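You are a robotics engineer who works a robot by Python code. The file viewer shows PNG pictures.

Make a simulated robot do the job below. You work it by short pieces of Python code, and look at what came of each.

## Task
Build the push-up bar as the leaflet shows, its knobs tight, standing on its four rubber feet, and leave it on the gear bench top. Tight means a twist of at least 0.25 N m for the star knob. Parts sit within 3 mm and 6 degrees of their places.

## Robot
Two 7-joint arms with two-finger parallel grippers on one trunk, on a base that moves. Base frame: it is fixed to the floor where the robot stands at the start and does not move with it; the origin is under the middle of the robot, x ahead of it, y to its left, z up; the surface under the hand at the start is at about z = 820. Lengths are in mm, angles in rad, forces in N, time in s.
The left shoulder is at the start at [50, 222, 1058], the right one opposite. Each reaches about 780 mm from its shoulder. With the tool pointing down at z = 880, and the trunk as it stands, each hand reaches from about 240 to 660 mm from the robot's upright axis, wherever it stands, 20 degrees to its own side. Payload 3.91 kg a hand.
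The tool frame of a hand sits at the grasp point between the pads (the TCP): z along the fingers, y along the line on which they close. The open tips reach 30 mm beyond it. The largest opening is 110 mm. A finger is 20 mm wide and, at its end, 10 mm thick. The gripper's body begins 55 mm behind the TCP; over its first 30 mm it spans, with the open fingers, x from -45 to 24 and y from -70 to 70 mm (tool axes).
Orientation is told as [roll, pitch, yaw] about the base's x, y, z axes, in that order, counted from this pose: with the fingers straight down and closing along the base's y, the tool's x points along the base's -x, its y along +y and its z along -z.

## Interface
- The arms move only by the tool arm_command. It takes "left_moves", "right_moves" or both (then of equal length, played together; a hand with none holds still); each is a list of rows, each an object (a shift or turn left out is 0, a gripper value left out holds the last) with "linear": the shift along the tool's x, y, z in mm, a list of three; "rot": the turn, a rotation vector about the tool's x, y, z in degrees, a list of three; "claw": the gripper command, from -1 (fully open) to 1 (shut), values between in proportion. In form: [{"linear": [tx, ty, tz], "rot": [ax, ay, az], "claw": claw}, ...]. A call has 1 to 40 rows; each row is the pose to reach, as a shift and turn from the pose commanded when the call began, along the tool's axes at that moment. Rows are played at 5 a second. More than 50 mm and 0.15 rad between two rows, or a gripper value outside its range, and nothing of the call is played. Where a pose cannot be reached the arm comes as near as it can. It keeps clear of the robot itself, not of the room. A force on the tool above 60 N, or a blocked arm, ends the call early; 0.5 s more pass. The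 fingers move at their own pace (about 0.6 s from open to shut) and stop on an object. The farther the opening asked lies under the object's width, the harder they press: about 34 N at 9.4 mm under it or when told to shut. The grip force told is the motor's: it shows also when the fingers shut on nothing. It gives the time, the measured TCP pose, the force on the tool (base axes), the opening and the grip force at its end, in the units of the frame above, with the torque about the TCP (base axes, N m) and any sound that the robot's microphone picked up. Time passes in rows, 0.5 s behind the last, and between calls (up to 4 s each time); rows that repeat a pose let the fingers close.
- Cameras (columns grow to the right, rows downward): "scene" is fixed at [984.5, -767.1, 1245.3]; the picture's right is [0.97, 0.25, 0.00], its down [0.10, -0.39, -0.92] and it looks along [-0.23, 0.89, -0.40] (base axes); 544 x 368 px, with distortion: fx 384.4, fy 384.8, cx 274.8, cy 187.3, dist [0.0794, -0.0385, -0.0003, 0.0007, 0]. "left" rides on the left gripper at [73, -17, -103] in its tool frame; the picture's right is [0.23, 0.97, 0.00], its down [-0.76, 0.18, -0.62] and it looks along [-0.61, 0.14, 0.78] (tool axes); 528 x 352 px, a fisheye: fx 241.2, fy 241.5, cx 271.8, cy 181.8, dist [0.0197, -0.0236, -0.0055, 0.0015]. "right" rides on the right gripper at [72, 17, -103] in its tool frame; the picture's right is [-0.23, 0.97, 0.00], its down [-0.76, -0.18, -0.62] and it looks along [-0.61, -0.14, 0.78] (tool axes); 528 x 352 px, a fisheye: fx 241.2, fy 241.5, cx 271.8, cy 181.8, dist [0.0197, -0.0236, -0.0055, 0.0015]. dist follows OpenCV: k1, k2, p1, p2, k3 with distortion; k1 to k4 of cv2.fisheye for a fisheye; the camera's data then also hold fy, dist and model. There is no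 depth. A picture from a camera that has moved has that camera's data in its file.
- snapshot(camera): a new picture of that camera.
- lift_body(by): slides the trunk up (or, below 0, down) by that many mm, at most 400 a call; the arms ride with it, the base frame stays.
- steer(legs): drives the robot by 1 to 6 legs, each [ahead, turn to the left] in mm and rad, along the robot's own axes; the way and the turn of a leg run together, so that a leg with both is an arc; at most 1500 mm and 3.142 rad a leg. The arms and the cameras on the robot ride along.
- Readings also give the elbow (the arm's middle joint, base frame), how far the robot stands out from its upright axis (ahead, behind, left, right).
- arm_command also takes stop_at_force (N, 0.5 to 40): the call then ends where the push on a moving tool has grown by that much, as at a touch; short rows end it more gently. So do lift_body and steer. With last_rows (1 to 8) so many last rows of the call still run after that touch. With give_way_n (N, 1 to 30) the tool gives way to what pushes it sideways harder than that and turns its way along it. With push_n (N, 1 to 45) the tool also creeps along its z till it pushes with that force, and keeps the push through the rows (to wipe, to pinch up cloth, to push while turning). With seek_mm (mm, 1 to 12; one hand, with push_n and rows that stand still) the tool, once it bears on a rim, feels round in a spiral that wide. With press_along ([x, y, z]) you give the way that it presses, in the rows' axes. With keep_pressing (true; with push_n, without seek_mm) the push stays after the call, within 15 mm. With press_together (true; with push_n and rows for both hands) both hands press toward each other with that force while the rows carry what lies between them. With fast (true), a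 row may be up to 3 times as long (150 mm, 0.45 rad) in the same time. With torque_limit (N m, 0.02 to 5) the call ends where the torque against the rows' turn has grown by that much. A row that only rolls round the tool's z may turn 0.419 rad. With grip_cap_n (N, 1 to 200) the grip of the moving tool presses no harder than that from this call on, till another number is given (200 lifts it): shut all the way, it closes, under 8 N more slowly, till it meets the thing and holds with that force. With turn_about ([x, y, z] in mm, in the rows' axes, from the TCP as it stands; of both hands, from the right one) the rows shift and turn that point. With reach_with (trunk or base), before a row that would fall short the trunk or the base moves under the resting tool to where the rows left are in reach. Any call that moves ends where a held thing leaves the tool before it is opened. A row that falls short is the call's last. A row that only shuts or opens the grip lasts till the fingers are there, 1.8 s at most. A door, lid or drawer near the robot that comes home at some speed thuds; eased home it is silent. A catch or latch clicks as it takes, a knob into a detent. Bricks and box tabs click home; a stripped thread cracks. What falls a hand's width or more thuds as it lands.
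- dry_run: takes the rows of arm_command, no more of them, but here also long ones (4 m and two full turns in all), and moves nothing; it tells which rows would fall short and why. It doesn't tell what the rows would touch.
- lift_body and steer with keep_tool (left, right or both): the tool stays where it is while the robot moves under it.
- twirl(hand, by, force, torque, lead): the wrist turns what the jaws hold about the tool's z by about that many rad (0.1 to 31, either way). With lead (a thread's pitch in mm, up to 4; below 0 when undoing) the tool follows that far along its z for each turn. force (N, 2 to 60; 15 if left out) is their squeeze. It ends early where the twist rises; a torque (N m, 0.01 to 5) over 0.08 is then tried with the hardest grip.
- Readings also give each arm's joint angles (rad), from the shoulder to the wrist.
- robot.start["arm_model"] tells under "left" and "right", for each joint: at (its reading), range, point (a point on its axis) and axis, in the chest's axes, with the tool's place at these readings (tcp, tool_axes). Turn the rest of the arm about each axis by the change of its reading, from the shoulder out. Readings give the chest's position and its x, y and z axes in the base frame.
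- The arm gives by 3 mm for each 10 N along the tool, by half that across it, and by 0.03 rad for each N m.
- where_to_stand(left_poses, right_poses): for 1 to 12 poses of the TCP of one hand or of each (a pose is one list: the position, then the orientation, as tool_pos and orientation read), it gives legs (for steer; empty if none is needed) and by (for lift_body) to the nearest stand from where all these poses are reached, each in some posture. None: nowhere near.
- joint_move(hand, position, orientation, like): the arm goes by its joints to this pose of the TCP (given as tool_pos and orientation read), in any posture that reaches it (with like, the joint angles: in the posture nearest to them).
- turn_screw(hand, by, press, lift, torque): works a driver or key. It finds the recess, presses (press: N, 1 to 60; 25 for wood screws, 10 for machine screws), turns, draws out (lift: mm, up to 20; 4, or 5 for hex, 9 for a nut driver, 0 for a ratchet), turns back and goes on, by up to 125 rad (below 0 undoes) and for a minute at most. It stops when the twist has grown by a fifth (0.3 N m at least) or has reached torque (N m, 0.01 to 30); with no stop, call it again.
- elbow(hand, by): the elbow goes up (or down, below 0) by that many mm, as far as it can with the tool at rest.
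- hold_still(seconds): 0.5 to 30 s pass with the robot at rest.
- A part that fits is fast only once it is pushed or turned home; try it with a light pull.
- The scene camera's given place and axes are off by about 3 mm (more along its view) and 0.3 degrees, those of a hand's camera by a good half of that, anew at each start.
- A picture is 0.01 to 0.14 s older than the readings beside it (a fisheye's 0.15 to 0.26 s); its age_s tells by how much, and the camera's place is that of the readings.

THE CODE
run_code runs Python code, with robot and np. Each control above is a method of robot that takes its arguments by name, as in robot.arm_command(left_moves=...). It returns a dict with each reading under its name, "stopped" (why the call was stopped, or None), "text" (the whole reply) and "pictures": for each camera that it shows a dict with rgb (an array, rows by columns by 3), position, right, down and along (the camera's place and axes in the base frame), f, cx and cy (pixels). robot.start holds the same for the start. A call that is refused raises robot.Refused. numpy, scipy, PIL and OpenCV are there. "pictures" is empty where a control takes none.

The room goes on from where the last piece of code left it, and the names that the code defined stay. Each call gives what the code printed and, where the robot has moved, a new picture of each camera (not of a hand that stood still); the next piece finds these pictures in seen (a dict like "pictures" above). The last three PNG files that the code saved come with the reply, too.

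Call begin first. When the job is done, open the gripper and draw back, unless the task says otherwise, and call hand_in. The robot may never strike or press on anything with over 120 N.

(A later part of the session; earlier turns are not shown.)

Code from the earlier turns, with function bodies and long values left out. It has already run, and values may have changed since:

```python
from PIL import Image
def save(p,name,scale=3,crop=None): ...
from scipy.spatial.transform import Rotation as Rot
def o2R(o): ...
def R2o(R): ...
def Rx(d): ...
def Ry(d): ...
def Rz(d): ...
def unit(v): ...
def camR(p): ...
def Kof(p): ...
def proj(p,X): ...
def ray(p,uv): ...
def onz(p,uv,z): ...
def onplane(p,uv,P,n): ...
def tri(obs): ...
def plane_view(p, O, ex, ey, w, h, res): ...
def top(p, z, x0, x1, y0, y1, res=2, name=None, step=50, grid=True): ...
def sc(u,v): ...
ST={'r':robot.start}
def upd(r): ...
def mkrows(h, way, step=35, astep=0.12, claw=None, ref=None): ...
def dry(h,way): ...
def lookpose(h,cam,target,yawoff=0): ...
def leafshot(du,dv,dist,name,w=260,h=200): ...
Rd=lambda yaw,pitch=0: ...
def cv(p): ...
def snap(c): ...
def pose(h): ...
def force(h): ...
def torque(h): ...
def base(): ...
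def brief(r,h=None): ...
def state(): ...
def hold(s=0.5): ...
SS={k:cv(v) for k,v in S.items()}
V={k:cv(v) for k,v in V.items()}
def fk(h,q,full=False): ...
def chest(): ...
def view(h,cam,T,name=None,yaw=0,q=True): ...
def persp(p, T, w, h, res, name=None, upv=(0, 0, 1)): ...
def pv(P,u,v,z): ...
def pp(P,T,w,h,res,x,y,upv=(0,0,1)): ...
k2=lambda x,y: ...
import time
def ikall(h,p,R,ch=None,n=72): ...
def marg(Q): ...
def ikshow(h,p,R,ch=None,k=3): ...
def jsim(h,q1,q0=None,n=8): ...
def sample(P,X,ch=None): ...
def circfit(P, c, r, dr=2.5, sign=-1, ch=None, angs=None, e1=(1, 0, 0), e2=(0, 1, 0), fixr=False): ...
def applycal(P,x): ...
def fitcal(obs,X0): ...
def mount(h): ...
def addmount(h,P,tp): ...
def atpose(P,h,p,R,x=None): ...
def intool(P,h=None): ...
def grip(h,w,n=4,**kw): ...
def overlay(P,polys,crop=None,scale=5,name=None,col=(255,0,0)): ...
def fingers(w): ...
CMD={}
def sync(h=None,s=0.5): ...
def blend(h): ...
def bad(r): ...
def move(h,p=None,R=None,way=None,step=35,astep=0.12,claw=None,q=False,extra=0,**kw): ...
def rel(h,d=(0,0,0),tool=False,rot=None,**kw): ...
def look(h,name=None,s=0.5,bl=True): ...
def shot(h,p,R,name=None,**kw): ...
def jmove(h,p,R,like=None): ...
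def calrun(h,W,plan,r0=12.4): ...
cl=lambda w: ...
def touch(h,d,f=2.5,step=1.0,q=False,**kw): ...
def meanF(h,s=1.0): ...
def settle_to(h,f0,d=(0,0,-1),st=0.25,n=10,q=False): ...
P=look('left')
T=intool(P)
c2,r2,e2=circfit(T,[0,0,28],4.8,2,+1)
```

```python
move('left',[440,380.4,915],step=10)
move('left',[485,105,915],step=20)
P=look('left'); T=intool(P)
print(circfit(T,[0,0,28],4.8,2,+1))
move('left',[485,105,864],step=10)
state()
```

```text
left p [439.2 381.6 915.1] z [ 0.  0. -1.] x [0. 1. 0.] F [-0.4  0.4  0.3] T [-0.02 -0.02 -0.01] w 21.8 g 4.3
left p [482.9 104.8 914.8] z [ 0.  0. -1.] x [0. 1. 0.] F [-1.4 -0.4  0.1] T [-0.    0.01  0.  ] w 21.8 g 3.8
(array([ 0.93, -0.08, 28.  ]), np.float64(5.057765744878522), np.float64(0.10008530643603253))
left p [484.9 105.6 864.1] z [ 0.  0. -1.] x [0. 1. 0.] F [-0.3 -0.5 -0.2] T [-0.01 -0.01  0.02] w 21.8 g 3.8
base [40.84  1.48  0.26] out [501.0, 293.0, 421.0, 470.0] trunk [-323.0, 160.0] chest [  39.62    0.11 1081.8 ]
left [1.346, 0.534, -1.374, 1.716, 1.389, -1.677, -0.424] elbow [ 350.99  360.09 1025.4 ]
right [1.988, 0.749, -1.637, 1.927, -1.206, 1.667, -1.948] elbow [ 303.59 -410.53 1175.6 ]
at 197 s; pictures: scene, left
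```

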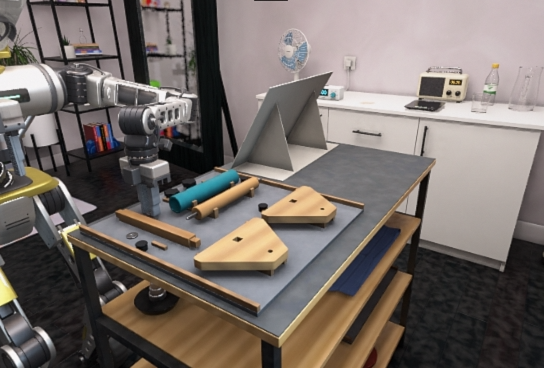

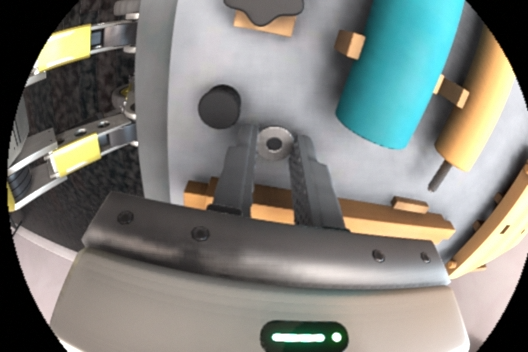

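```python
touch('left',[0,0,-7],2.5,0.8)
rel('left',[0,0,0.3],q=True)
grip('left',34,6)
move('left',[485,105,920],q=True)
P=look('left'); print(circfit(P,[485,106,831],4.8,2,+1))
move('left',way=[([500,250,930],None),([547,381,930],None),([547,381,890],None)],claw=cl(40))
P=look('left')
c,r,e=circfit(P,[547,381.5,844],11,2.5,+1,angs=np.arange(-170,-10,6)); print(c,r,e)
top(P,844,510,580,345,415,10,'a.png',step=10)
```

```text
touch: STOP stopped in row 9 (left hand): the force on the tool changed by as much as was asked; the c cmd [485.  105.  858.4]
left p [484.4 105.6 858.4] z [ 0.  0. -1.] x [0. 1. 0.] F [-0.9 -1.1 -0.4] T [ 0.01 -0.01 -0.02] w 21.8 g 4.4
left p [484.4 105.6 858.4] z [ 0.  0. -1.] x [0. 1. 0.] F [-0.1  0.1 -0.7] T [ 0.01 -0.01 -0.04] w 34.0 g 0.0
(array([485.68, 106.47, 831.  ]), np.float64(4.830415977122588), np.float64(0.058581152846175044))
left p [547.7 380.  891.6] z [ 0.    0.01 -1.  ] x [-0.    1.    0.01] F [-0.9  0.1  1.8] T [ 0.22 -0.12  0.14] w 39.9 g 0.0
[545.77 382.61 844.  ] 11.669634343968006 0.05001887936077942
at 206 s; pictures: scene, left, a.png
```

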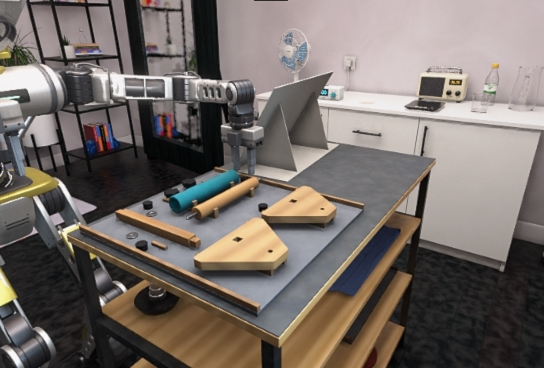

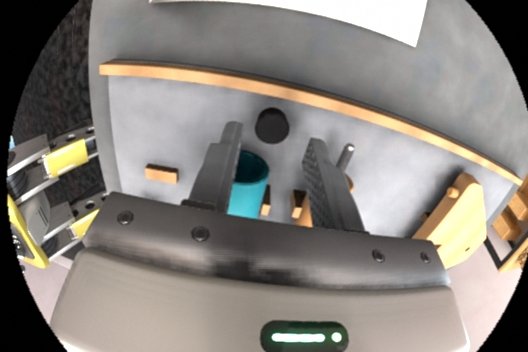

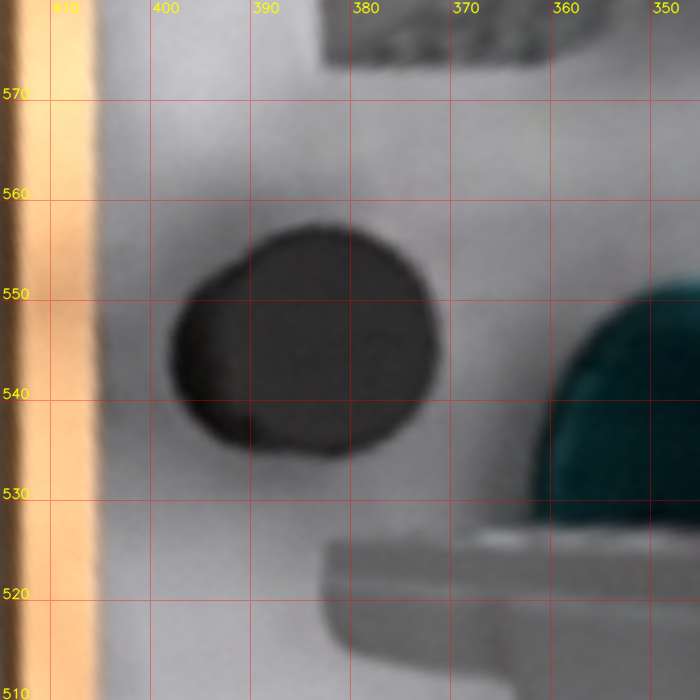

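```python
print(meanF('left'),torque('left'))
move('left',way=[([545,360,900],None),([520,320,940],None)],step=15)
print(meanF('left'),torque('left'))
s2=snap('scene')
a=SS['scene']['rgb'][60:190,215:350];b=s2['rgb'][60:190,215:350]
save(np.hstack([a,b,np.clip(np.abs(a.astype(int)-b)*4,0,255).astype(np.uint8)]),'a.png',4)
```

```text
[-1.36 -0.05  2.5 ] [ 0.15 -0.06  0.11]
left p [519.  320.8 939.8] z [ 0. -0. -1.] x [0. 1. 0.] F [ 0.7 -0.1 -0.3] T [-0.    0.01 -0.01] w 39.9 g 0.0
[-0.77  0.69 -0.8 ] [-0.01  0.01  0.  ]
at 210 s; pictures: scene, left, a.png
```

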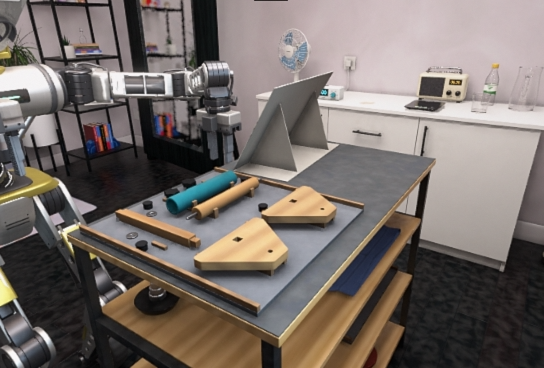

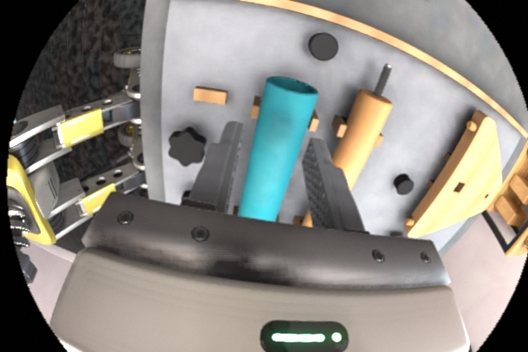

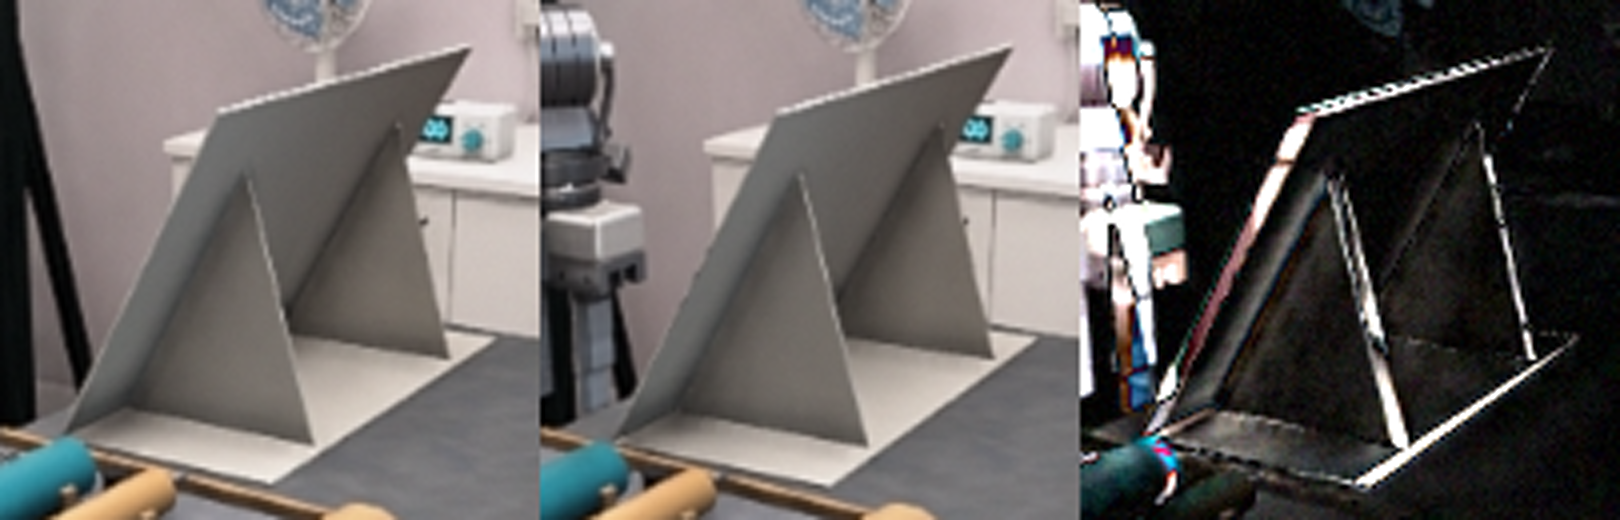

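```python
def boxpts(x,y,z,s=6):
    g=[np.linspace(a,b,max(2,int((b-a)/s)+1)) for a,b in (x,y,z)]
    Pn=np.stack(np.meshgrid(*g,indexing='ij'),-1).reshape(-1,3)
    m=np.zeros(len(Pn),bool)
    for k,(a,b) in enumerate((x,y,z)): m|=np.isclose(Pn[:,k],a)|np.isclose(Pn[:,k],b)
    return Pn[m]
def cylpts(r,z0,z1,s=8):
    a=np.linspace(0,2*np.pi,max(8,int(2*np.pi*r/s)),endpoint=False); z=np.linspace(z0,z1,max(2,int((z1-z0)/s)))
    A,Z=np.meshgrid(a,z); return np.c_[r*np.cos(A).ravel(),r*np.sin(A).ravel(),Z.ravel()]
def gripparts(h,w):
    sg=-1 if h=='left' else 1; w=w/2
    fing=np.vstack([boxpts((-10,10),(w,w+11),(5,29.5),4),boxpts((-11,11),(w,w+18),(-55,5),5)]); fing=np.vstack([fing,fing*[1,-1,1]])
    return {'finger':fing,'body':np.vstack([boxpts((-45,24),(-70,70),(-85,-55)),boxpts((-48,40),(-65,65),(-135,-85),8)]),
            'cam':boxpts((40,105),(sg*17-28,sg*17+28),(-140,-78)),'wrist':cylpts(52,-240,-135)}
OB={}
def ob(n,u,v,z,R=None): OB[n]=(np.array([sum(u),sum(v),sum(z)])/2,np.array([u[1]-u[0],v[1]-v[0],z[1]-z[0]])/2,np.eye(3) if R is None else R)
ob('bench',(383,944),(-45,905),(0,821)); ob('mat',(413,905),(-33,409),(820,829))
ob('railR',(413,905),(-33,-22),(829,841)); ob('railL',(413,905),(398,408),(829,841))
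OB['leaflet']=(np.array([516,670,950.]),np.array([10,215,153.]),Ry(30)); ob('leafbase',(428,650),(455,890),(820,824)); ob('leafrib',(470,640),(510,830),(824,1000))
for v in (177,317):
    for u in (506,557,583,623): ob(f'post{u}_{v}',(u-3.5,u+3.5),(v-6.5,v+6.5),(829,857))
    ob(f'block{v}',(446,478),(v-6,v+6),(829,837))
for v in (17,76): ob(f'strip{v}',(592,636),(v-4.5,v+4.5),(829,837))
for v in (66,106,276,316): ob(f'rib{v}',(728,872),(v-5,v+5),(829,841))
ob('sleeve',(509,553),(125,357),(831,876)); ob('bar',(586,619),(105,388),(836,870)); ob('brace',(432,686),(44,69),(829,852))
ob('plateR',(724,866),(-10,182),(841,860)); ob('plateL',(724,866),(200,392),(841,860))
for n,(u,v) in dict(footA=(448,124),footB=(592,-8),footC=(690,265),footD=(546,382.5)).items(): ob(n,(u-12,u+12),(v-12,v+12),(829,845))
for n,(u,v) in dict(knob1=(459,193),knob2=(446,265)).items(): ob(n,(u-21,u+21),(v-21,v+21),(829,854))
HELD={'left':None,'right':None}
def sdist(Pn,o):
    q=np.abs((Pn-o[0])@o[2])-o[1]; return (np.linalg.norm(np.maximum(q,0),axis=1)+np.minimum(q.max(1),0)).min()
def clearance(h,way,w=None,ref=None,ign=(),step=8):
    pp_,RR=ref or CMD[h]; w=ST['r'][h+'_grip_width'] if w is None else w
    parts=gripparts(h,w)
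    if HELD[h] is not None: parts['held']=HELD[h]
    o='right' if h=='left' else 'left'; po,Ro=CMD[o]; wo=ST['r'][o+'_grip_width']/2; sg=-1 if o=='left' else 1
    obs=dict(OB)
    for n,c,hs in (('o_fing',(0,0,-13),(11,wo+15,43)),('o_body',(-4,0,-95),(44,70,40)),('o_cam',(72,sg*17,-109),(33,28,31)),('o_wrist',(0,0,-190),(48,48,55))):
        obs[n]=(po+Ro@np.array(c,float),np.array(hs,float),Ro)
    best={}
    for p,R in way:
        p=pp_ if p is None else np.array(p,float); R=RR if R is None else R
        rv=Rot.from_matrix(RR.T@R).as_rotvec(); n=max(1,int(max(np.linalg.norm(p-pp_)/step,np.linalg.norm(rv)/0.06)))
        for i in range(1,n+1):
            pi=pp_+(p-pp_)*i/n; Ri=RR@Rot.from_rotvec(rv*i/n).as_matrix()
            for pn,pts in parts.items():
                Wp=pi+pts@Ri.T; c=Wp.mean(0); rad=np.linalg.norm(Wp-c,axis=1).max()
                for on,ob_ in obs.items():
                    if on in ign or (pn+':'+on) in ign or sdist(c[None],ob_)>rad+15: continue
                    d=sdist(Wp,ob_); k=pn+':'+on
                    if d<best.get(k,12): best[k]=d
        pp_,RR=p,R
    return {k:round(float(v),1) for k,v in sorted(best.items(),key=lambda t:t[1])}
_move=move
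def move(h,p=None,R=None,way=None,ign=(),chk=True,**kw):
    way=way or [(p,R)]
    if chk:
        ws=[None]+([ (1-kw['claw'])*55 ] if kw.get('claw') is not None else [])
        for w in ws:
            c=clearance(h,way,w,ign=ign)
            if c and min(c.values())<1: raise RuntimeError(f'clearance {c}')
        if c and not kw.get('q'): print('  near',c)
    return _move(h,way=way,**kw)
print(clearance('left',[([547,381,930],None),([547,381,890],None)]))
t=time.time();print(clearance('left',[([520,320,940],Rd(0)),([520,320,940],Rd(90)),([546,382.5,940],None),([546,382.5,862],None)]),time.time()-t)
```

```text
{'cam:leaflet': -10.0, 'finger:bar': 8.0}
{'finger:bar': 2.0, 'finger:mat': 3.5, 'finger:railL': 5.5, 'finger:footD': 8.0, 'finger:bench': 11.5} 0.24465012550354004
at 210 s; pictures: none, as the robot has not moved
```

```python
sync('left')
move('left',way=[([520,290,950],Rd(0)),([520,290,950],Rd(90))],astep=0.14,q=True)
move('left',way=[([546,382,950],None),([546,382,885],None)],claw=cl(36))
P=look('left')
c,r,e=circfit(P,[546,382,844],11.5,2.5,+1,angs=np.arange(10,170,6)); print(c,r,e)
top(P,844,510,580,345,415,8,'a.png',step=10)
```

```text
near {'finger:bar': 10.8}
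left p [547.2 380.4 883.2] z [ 0.  0. -1.] x [-0. -1. -0.] F [-0.7 -0.1 -0.2] T [-0.    0.01 -0.01] w 35.5 g 0.1
[544.69 381.34 844.  ] 11.572852932017893 0.05862465485047075
at 218 s; pictures: scene, left, a.png
```

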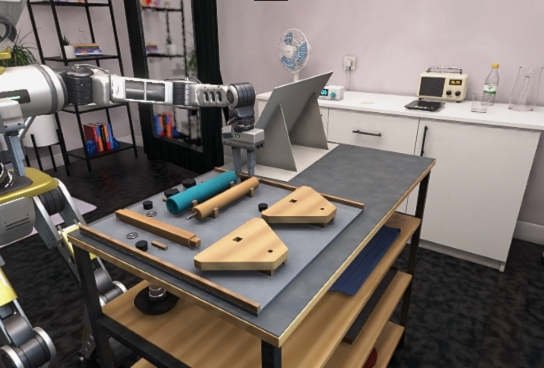

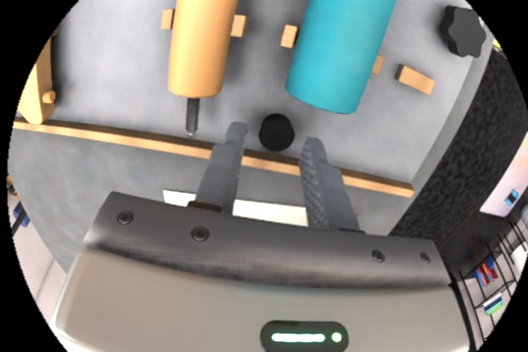

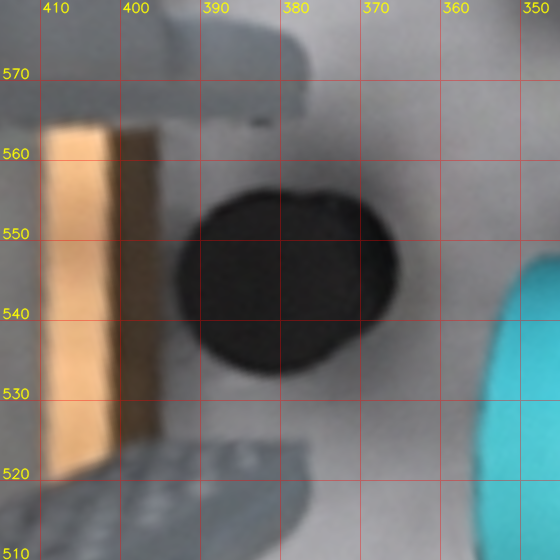

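```python
move('left',[544.8,381.6,862],step=8,ign=['footD'])
grip('left',15,8,grip_cap_n=8)
move('left',way=[([544.8,381.6,925],None),([600,260,925],None),([658,215,925],None),([658,215,868],None)],step=25,ign=['footD'])
touch('left',[0,0,-9],2.5,0.8)
grip('left',32,6)
move('left',[650,215,925],step=20); del OB['footD']; ob('footD',(646,670),(203,227),(829,845))
P=look('left'); top(P,844,600,740,150,320,5,'a.png',step=20)
```

```text
near {'finger:mat': 3.5, 'finger:bar': 4.6, 'finger:railL': 6.3, 'finger:bench': 11.5}
left p [546.2 381.1 862.7] z [-0.  0. -1.] x [-0. -1. -0.] F [ 0.4 -0.7  0.4] T [0.01 0.01 0.  ] w 35.5 g 0.1
left p [546.2 381.1 862.9] z [ 0.  0. -1.] x [-0. -1. -0.] F [0.1 1.  0.2] T [-0.01  0.02  0.  ] w 22.5 g 7.7
  near {'finger:railL': 6.4, 'finger:mat': 9.5, 'finger:bar': 9.7}
left p [657.4 214.  870. ] z [ 0.  0. -1.] x [-0. -1. -0.] F [ 0.2 -0.7 -0.4] T [-0.01  0.02 -0.02] w 22.5 g 6.9
touch: STOP stopped in row 10 (left hand): the force on the tool changed by as much as was asked; the  cmd [658.  215.  864.2]
left p [657.4 215.9 864.2] z [ 0.  0. -1.] x [-0. -1. -0.] F [-0.   1.3  1.2] T [-0.01  0.02 -0.01] w 22.5 g 7.0
left p [657.5 216.  864.2] z [ 0.  0. -1.] x [-0. -1. -0.] F [-0.4 -0.4 -0.3] T [ 0.02 -0.03 -0.02] w 31.7 g 0.1
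  near {'finger:bar': 4.0}
left p [649.5 215.6 924.7] z [ 0.  0. -1.] x [-0. -1. -0.] F [ 0.8 -0.2  0.8] T [-0.02 -0.01 -0.01] w 31.7 g 0.1
at 231 s; pictures: scene, left, a.png
```

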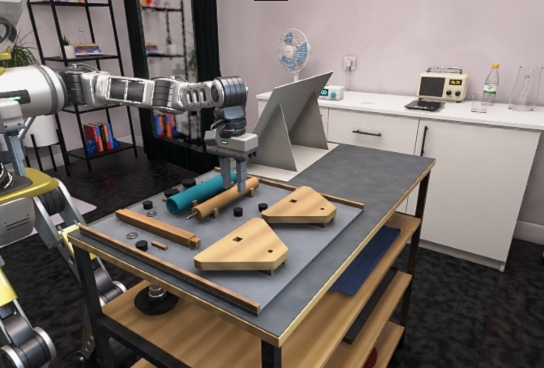

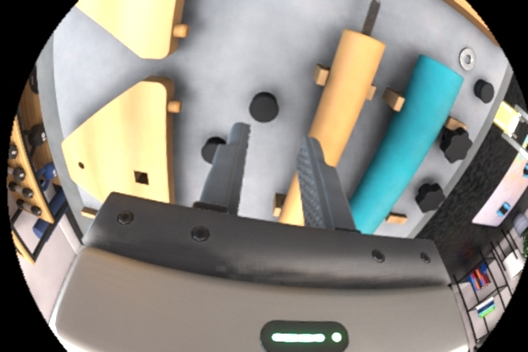

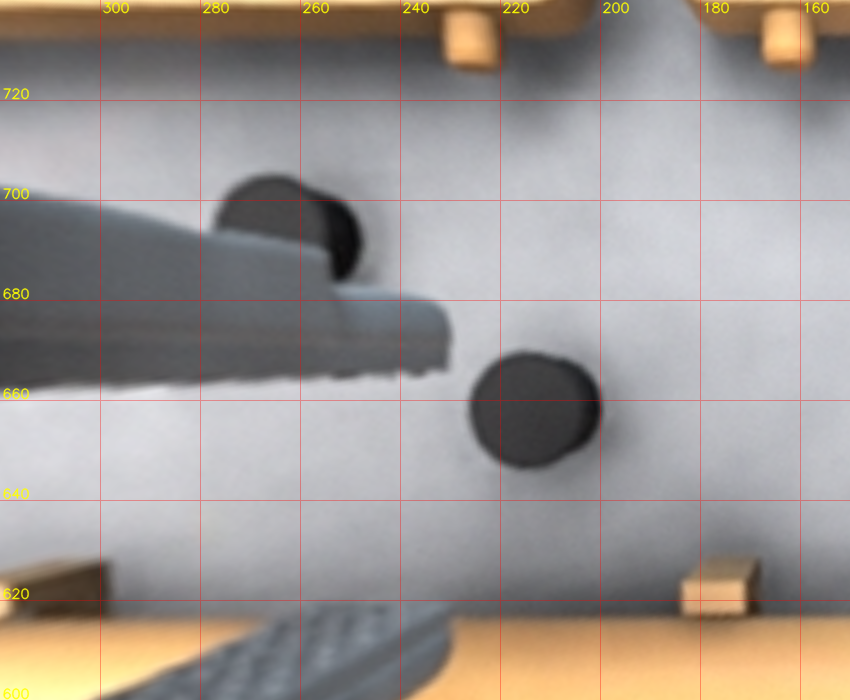

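```python
move('left',way=[([600,215,980],None),([450,200,1020],Rd(0))],claw=-1,q=True)
move('right',[450,-200,1020],Rd(0),claw=-1,q=True)
def drive(legs,**kw):
    r=upd(robot.steer(legs=[[float(a),float(np.radians(b))] for a,b in legs],**kw)); 
    if r.get('stopped'): brief(r)
    sync(); print('base',base(),'out',ST['r']['stands out']); return r
def lift(by,**kw):
    r=upd(robot.lift_body(by=float(by),**kw))
    if r.get('stopped'): brief(r)
    sync(); print('chest z',ST['r']['chest position'][2],ST['r']['trunk travel left (down, up)']); return r
drive([[-60,0],[0,-90],[560,0],[0,90]])
V['room']=look('right'); V['roomL']=look('left')
move('right',[430,-760,1080],Rd(0,-45),q=True); P=look('right','room2')
top(P,0,0,2800,-1800,1000,0.4,'a.png',step=200)
```

```text
base [  -5.22 -567.83    0.26] out [456.0, 293.0, 494.0, 497.0]
at 251 s; pictures: scene, right, left, a.png
```

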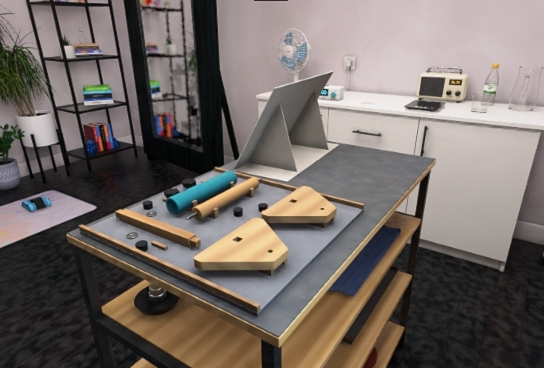

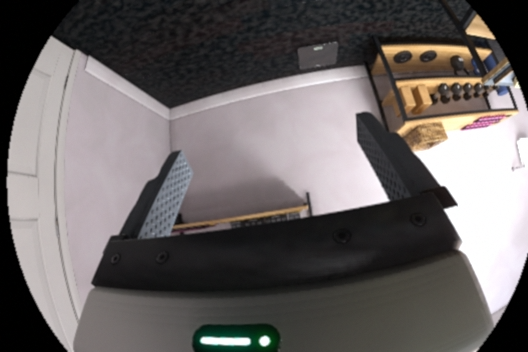

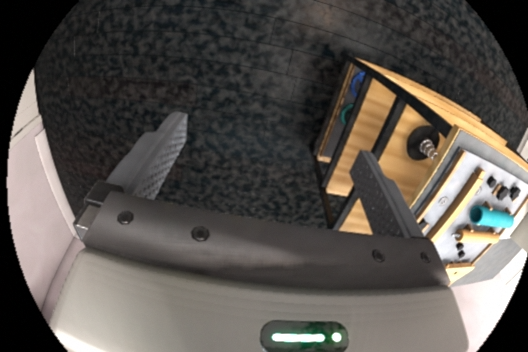

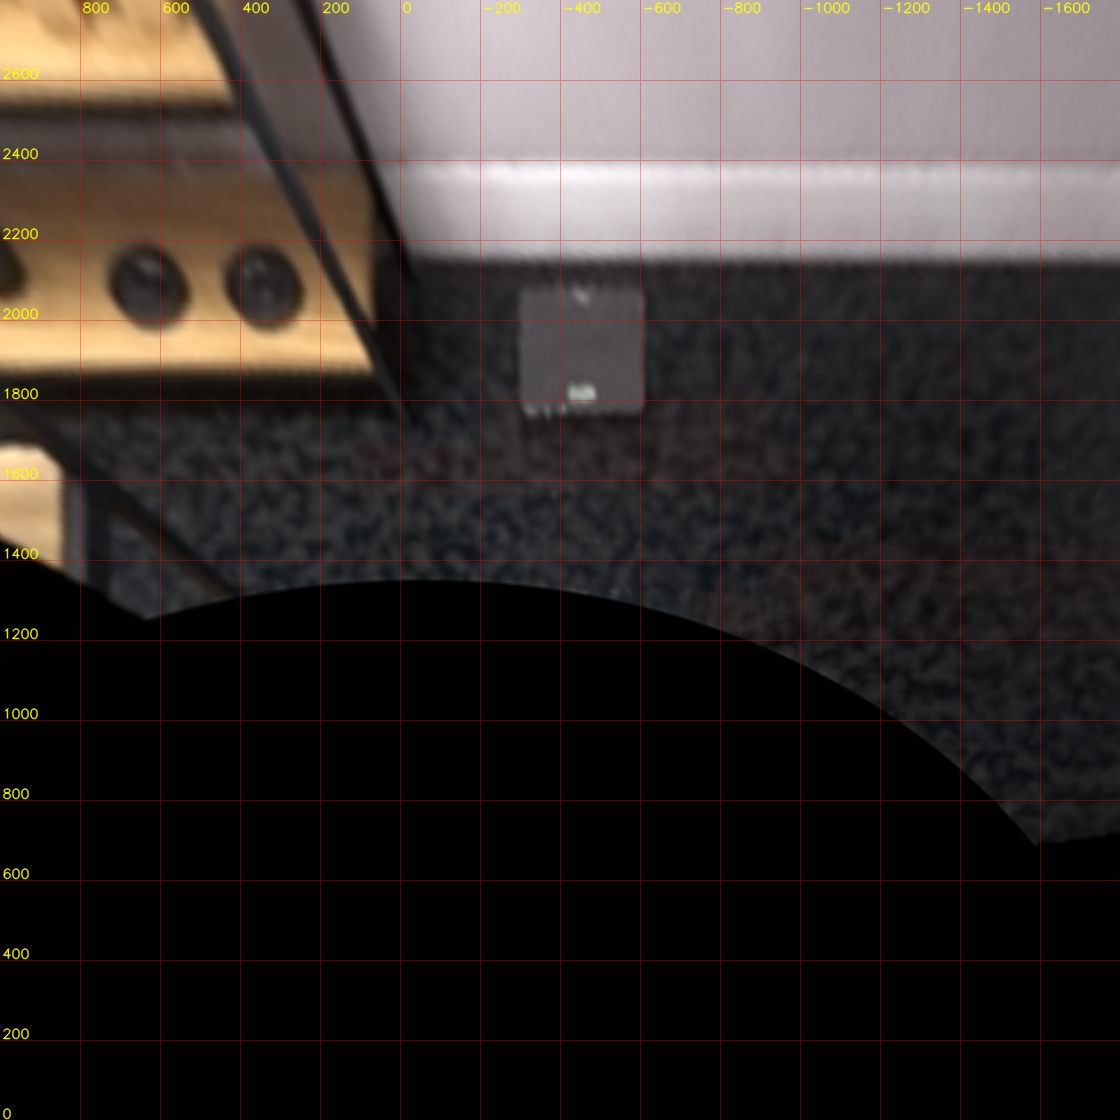

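```python
move('right',[445,-768,1020],Rd(0),q=True)
drive([[765,0],[0,90]])
b=base(); 
drive([[0,90-b[2]],[-365-b[1],0]])
state(); brief(ST['r'])
V['e1']=look('right'); V['e2']=look('left')
```

```text
base [ 766.86 -551.9    91.88] out [499.0, 293.0, 494.0, 479.0]
base [ 766.35 -365.2    89.76] out [499.0, 293.0, 494.0, 479.0]
base [ 766.35 -365.2    89.76] out [499.0, 293.0, 494.0, 479.0] trunk [-318.0, 164.0] chest [ 764.22 -366.99 1076.5 ]
left [1.792, 0.833, -1.398, 1.85, 1.813, -1.847, 1.054] elbow [ 331.75 -106.81 1128.1 ]
right [1.944, 0.77, -1.642, 1.667, -1.285, 1.731, -2.231] elbow [1181.  -104.6 1158.5]
left p [ 567.8   43.5 1021. ] z [ 0.  0. -1.] x [-0.01 -1.   -0.  ] F [ 0.  -0.3  1.3] T [-0.06 -0.01  0.02] w 110.0 g 0.0
right p [ 967.1   82.2 1020.1] z [ 0. -0. -1.] x [-0. -1.  0.] F [ 0.7 -0.6  0.2] T [ 0.02 -0.03  0.03] w 110.0 g 0.1
at 265 s; pictures: scene, right, left
```

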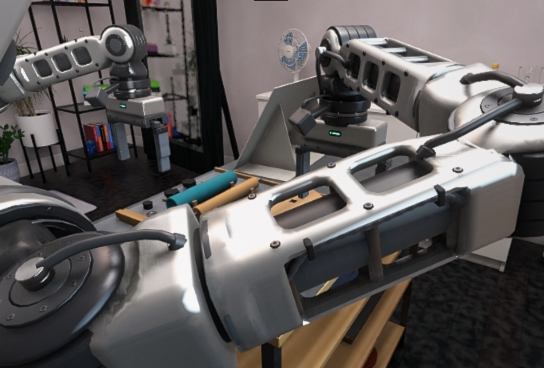

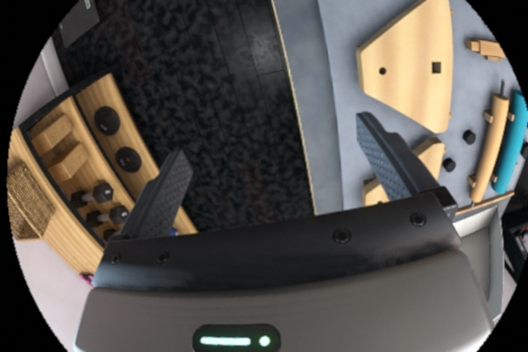

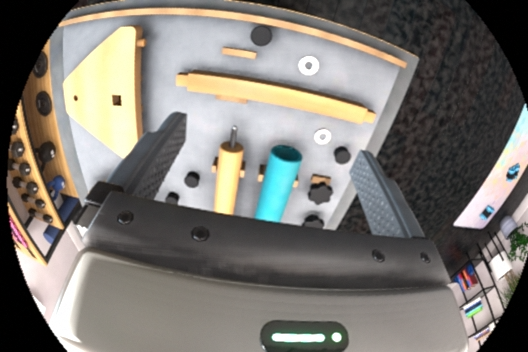

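```python
for g in ([530.8,16.6,831],[485.7,106.5,831]): print(circfit(V['e2'],g,12,3.5))
shot('right',[810,110,935],Rd(90),'pr1')
shot('right',[800,60,915],Rd(90,-35),'pr2')
top(V['pr1'],859,710,880,-45,200,6,'a.png',step=10)
top(V['pr2'],859,710,880,-45,200,6,'b.png',step=10)
```

```text
(array([530.16,  17.53, 831.  ]), np.float64(12.534754736972877), np.float64(0.10854612533173924))
(array([483.44, 107.13, 831.  ]), np.float64(12.327154990229312), np.float64(0.11213166901692961))
at 270 s; pictures: scene, right, a.png, b.png
```

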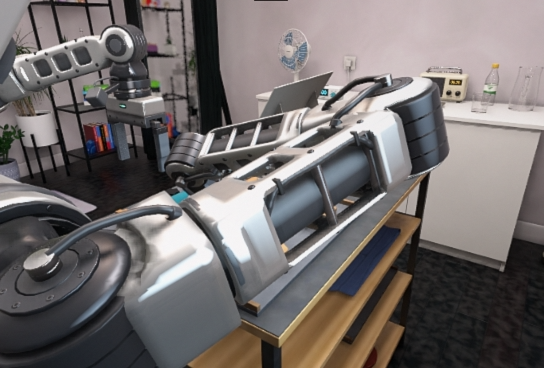

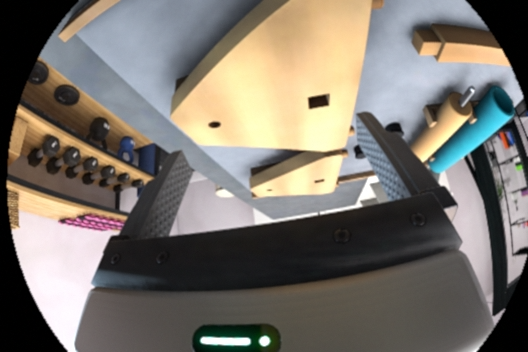

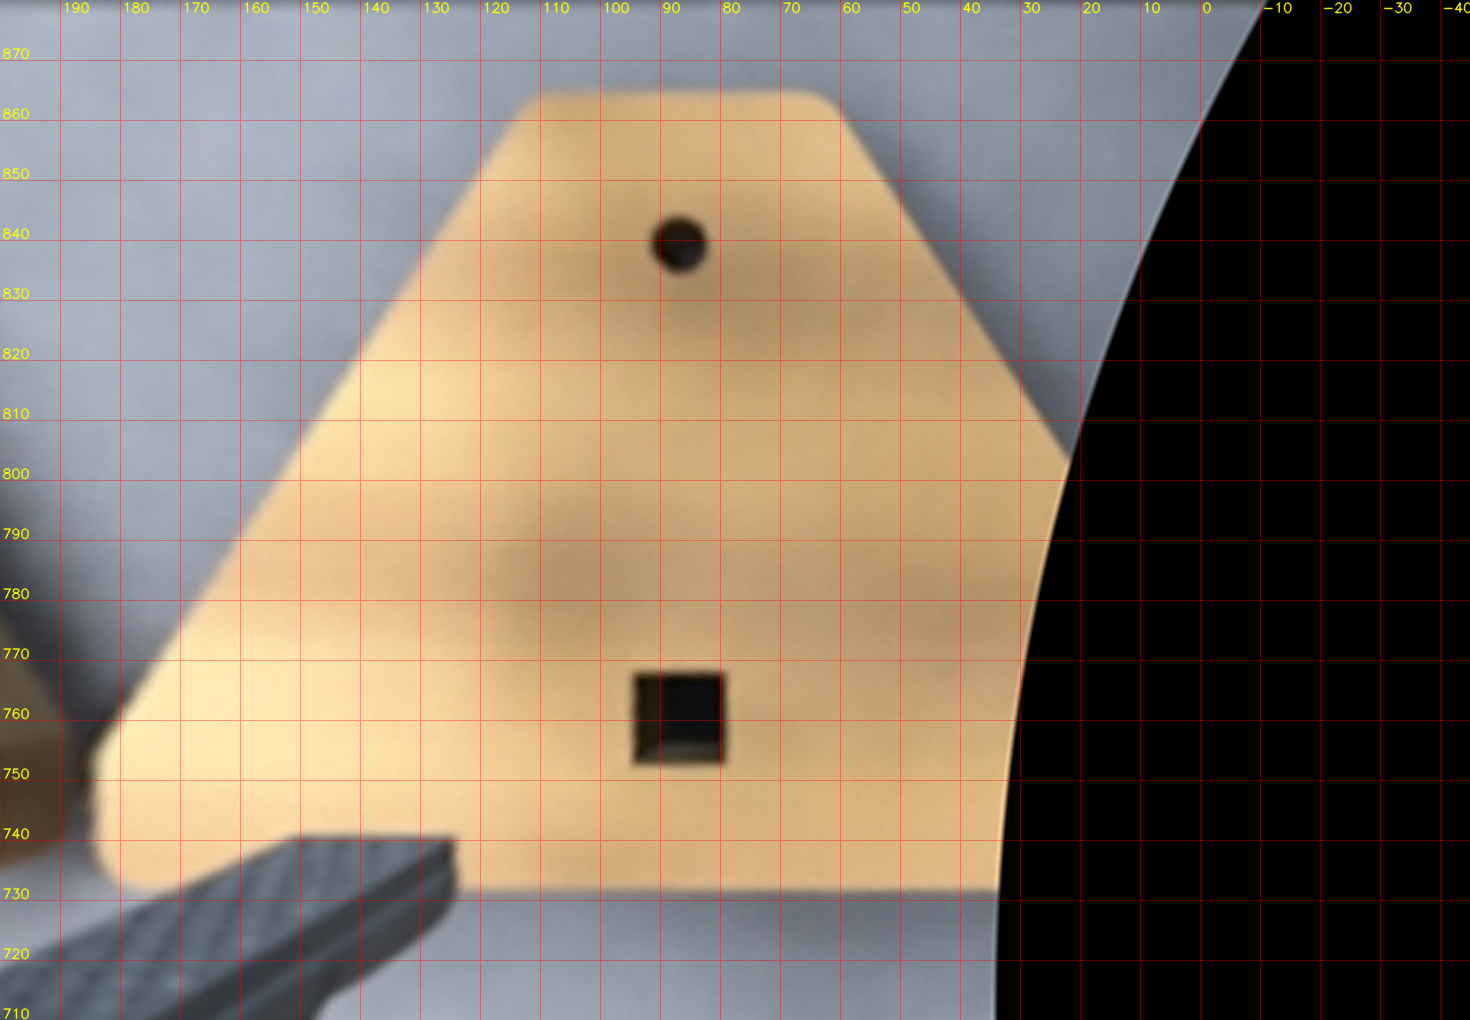

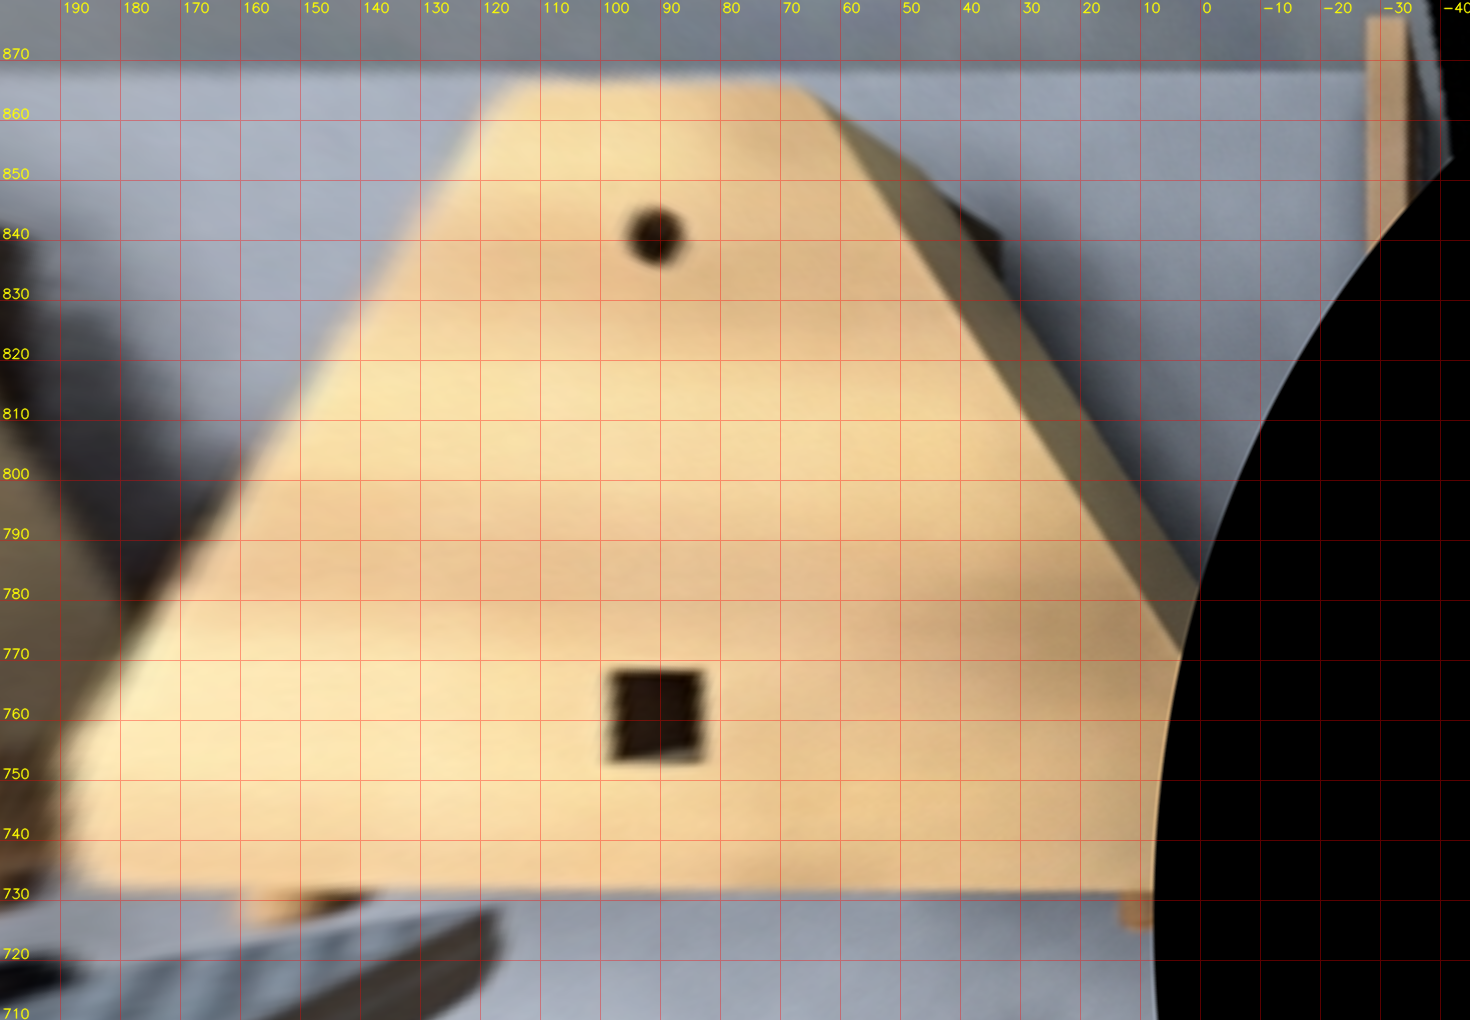

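```python
H=tri([pv(V['pr1'],839.3,86.7,859),pv(V['pr2'],840.6,90.7,859)]);M=tri([pv(V['pr1'],760.3,86.7,859),pv(V['pr2'],760.7,90.7,859)]);print(H,M)
zt=861.5
for n,uv in dict(hole=(839.3,86.7),mort=(760.3,86.7),m1=(768.1,94.5),m2=(752.5,79),bot=(731.7,86),apex=(864.7,86),side=(745,184.5),s1=(800,153.8),s2=(850,120.6),s3=(810,26.3),s4=(850,52.6)).items():
    print(n,onz(*pv(V['pr1'],*uv,859),zt))
state()
```

```text
(array([838.52,  85.81, 862.26]), [array([-0.1,  0. ]), array([ 0.1, -0. ])]) (array([761.12,  85.81, 862.29]), [array([-0.3,  0. ]), array([ 0.3, -0. ])])
hole [838.63  86.03 861.5 ]
mort [760.73  86.03 861.5 ]
m1 [768.42  93.72 861.5 ]
m2 [753.04  78.44 861.5 ]
bot [732.53  85.34 861.5 ]
apex [863.67  85.34 861.5 ]
side [745.65 182.46 861.5 ]
s1 [799.88 152.19 861.5 ]
s2 [849.18 119.46 861.5 ]
s3 [809.74  26.48 861.5 ]
s4 [849.18  52.41 861.5 ]
base [ 762.7  -367.51   89.65] out [456.0, 293.0, 495.0, 373.0] trunk [-318.0, 164.0] chest [ 764.27 -366.55 1077.6 ]
left [1.789, 0.834, -1.4, 1.852, 1.812, -1.845, 1.054] elbow [ 334.69 -106.44 1129.7 ]
right [1.854, 0.37, -1.869, 2.094, -2.056, 1.377, -1.325] elbow [1073.78  -45.39 1149.5 ]
at 270 s; pictures: none, as the robot has not moved
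```

```python
for n in ('rib66','rib106','rib276','rib316'): OB[n][0][2]=836.5; OB[n][1][2]=7.5
ob('plateR',(724,866),(-10,182),(844,862)); ob('plateL',(724,866),(200,392),(844,862))
G=np.array([772.3,48.8,876.])
move('right',way=[([790,50,950],Rd(75)),(G+[0,0,35],Rd(61.8))],q=True)
P=look('right')
move('right',G,step=8,ign=['plateR'],stop_at_force=4)
P=look('right'); top(P,862,700,880,-30,200,4,'a.png',step=20)
print(meanF('right'),torque('right'))
```

```text
near {'finger:rib66': 6.1}
right p [773.1  47.9 877.3] z [-0.  0. -1.] x [-0.47 -0.88 -0.  ] F [ 0.9  0.3 -0.2] T [-0.01 -0.   -0.01] w 110.0 g 0.1
[-0.85  0.02  0.2 ] [-0.03  0.01 -0.01]
at 276 s; pictures: scene, right, a.png
```

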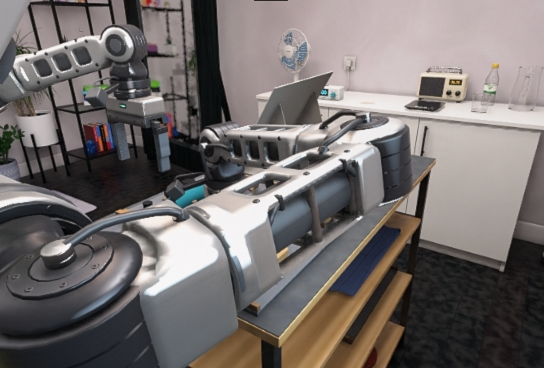

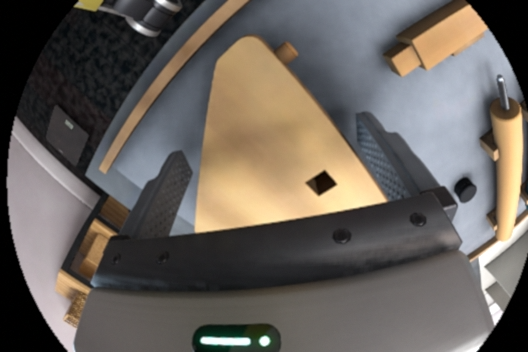

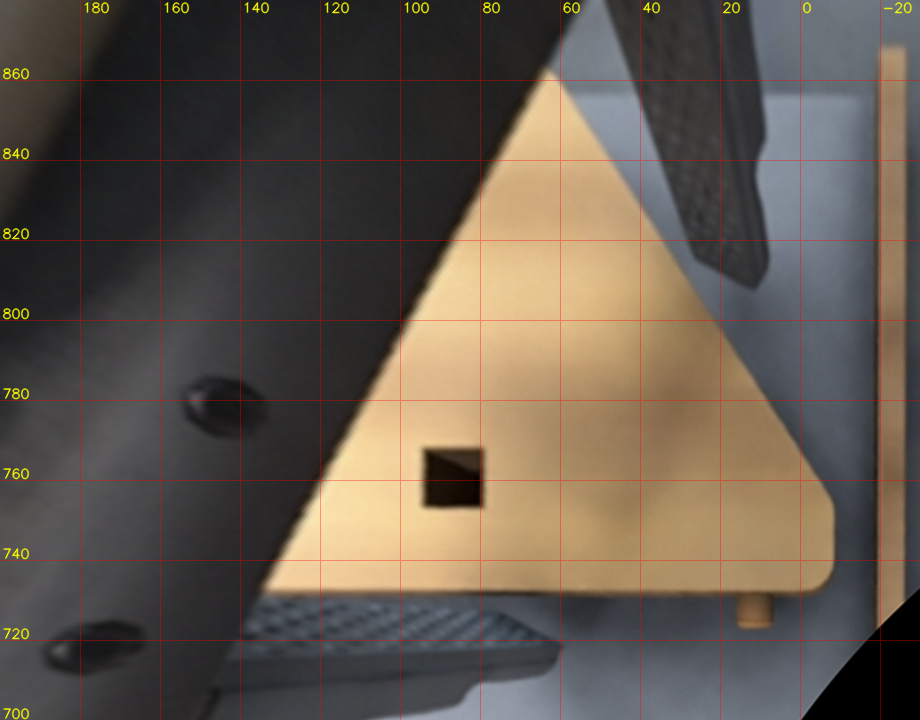

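```python
grip('right',88,8,grip_cap_n=8)
for i in range(2): r=hold(1.5); print(r['right_grip_width'],r['right_grasp_force'])
grip('right',86,6,grip_cap_n=200)
for i in range(3): r=hold(2); print(r['right_grip_width'],r['right_grasp_force'],force('right'))
P0=look('right'); top(P0,862,700,880,-30,200,4,'a.png',step=20)
```

```text
right p [773.5  47.7 877.7] z [-0.  0. -1.] x [-0.47 -0.88  0.  ] F [-0.6 -0.5  0.8] T [-0.01 -0.04  0.  ] w 88.1 g 0.5
88.1 0.8
88.1 0.3
right p [773.5  47.6 877.7] z [-0.  0. -1.] x [-0.47 -0.88  0.  ] F [-0.7 -0.2  0.3] T [0.01 0.01 0.  ] w 85.8 g 1.7
85.8 2.3 [ 0.13 -0.06 -0.9 ]
85.8 2.3 [-0.16  0.16  0.  ]
85.8 1.8 [-0.13  0.06 -0.4 ]
at 290 s; pictures: scene, right, a.png
```

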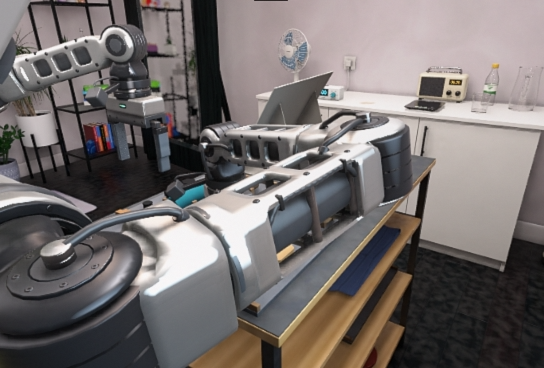

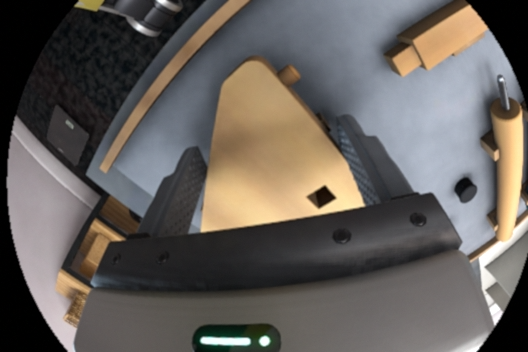

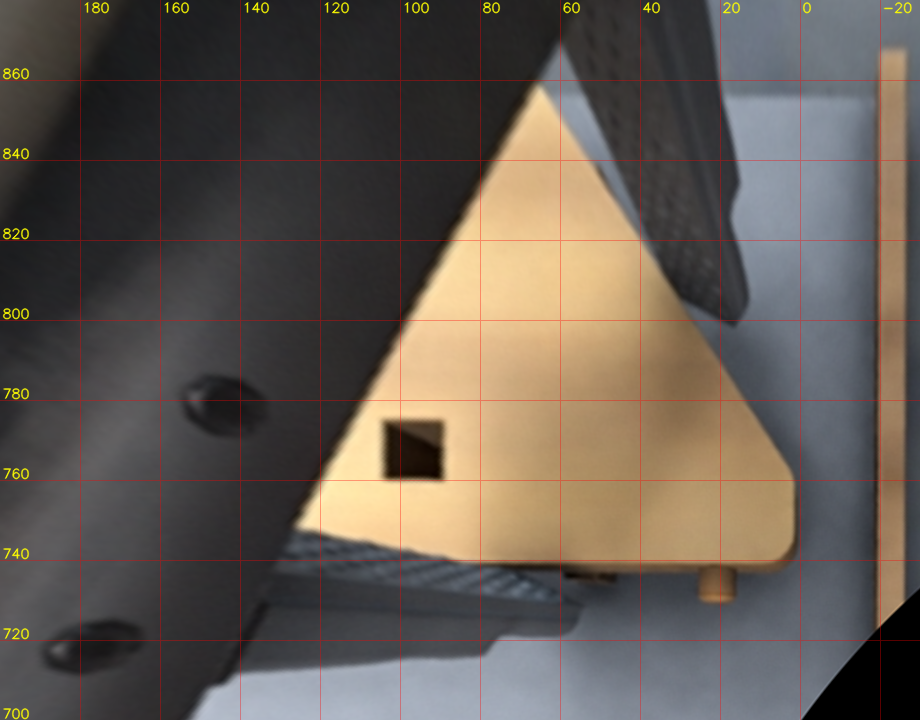

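```python
grip('right',110,4)
rel('right',[0,0,45],ign=['plateR'],q=True)
n=np.array([.552,.834,0]); C=np.array([826.7,149.6,878])
move('right',C+n*20+[0,0,40],Rd(56.5),claw=cl(40),q=True)
P=look('right'); c,r_,e=circfit(P,[845.5,96.5,862],4.7,2.5,+1); print(c,r_,e)
top(P,862,720,900,40,230,4,'a.png',step=20)
```

```text
right p [773.5  47.6 877.7] z [-0.  0. -1.] x [-0.47 -0.88  0.  ] F [-0.1 -0.7 -0.2] T [ 0.01 -0.04  0.02] w 109.6 g 0.0
[844.52  97.62 862.  ] 4.559956035108652 0.05021716155800959
at 294 s; pictures: scene, right, a.png
```

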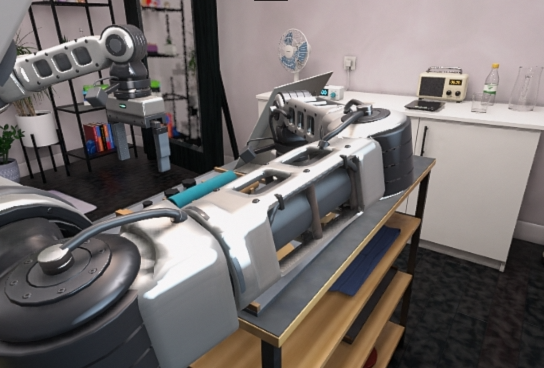

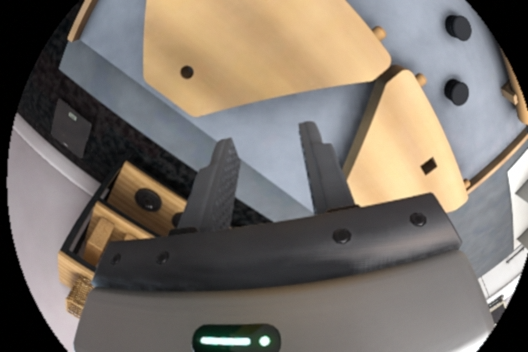

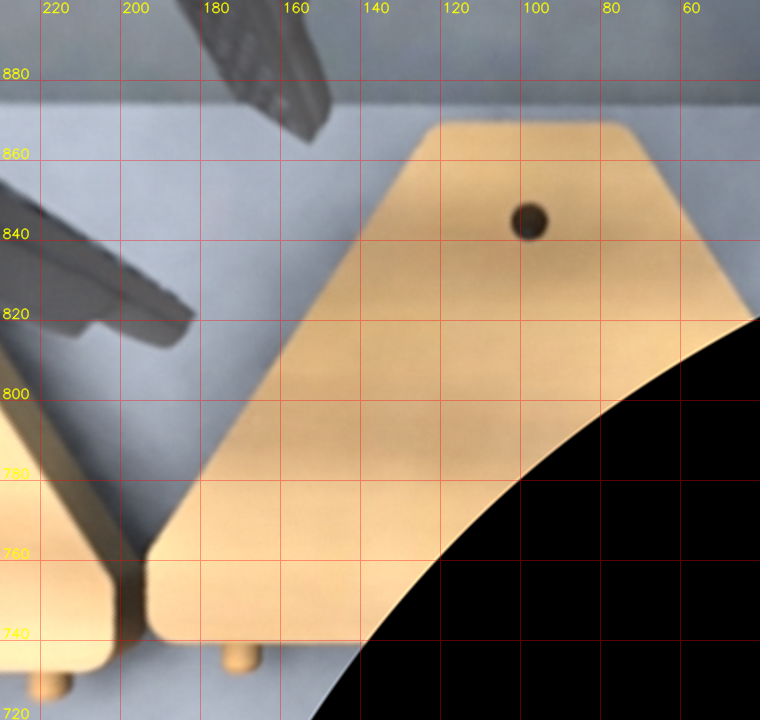

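```python
move('right',C+n*20,step=10,ign=['plateR'],q=True)
move('right',C+n*(-2.7),step=2,ign=['plateR'])
move('right',way=[(C+n*12,None),(C+n*12+[0,0,45],None)],step=10,ign=['plateR'],q=True)
P=shot('right',[805,100,930],Rd(90),'pr3',claw=-1)
c,r_,e=circfit(P,[838,86,862],4.7,3,+1); print(c,r_,e)
top(P,862,720,900,20,210,6,'a.png',step=10)
```

```text
near {'finger:rib106': 11.9}
right p [825.9 149.5 878.3] z [ 0. -0. -1.] x [-0.55 -0.83 -0.  ] F [2.  0.6 0.8] T [0.   0.   0.02] w 39.7 g 0.1
[837.69  86.22 862.  ] 4.375383314543032 0.04900464813636507
at 301 s; pictures: scene, right, a.png
```

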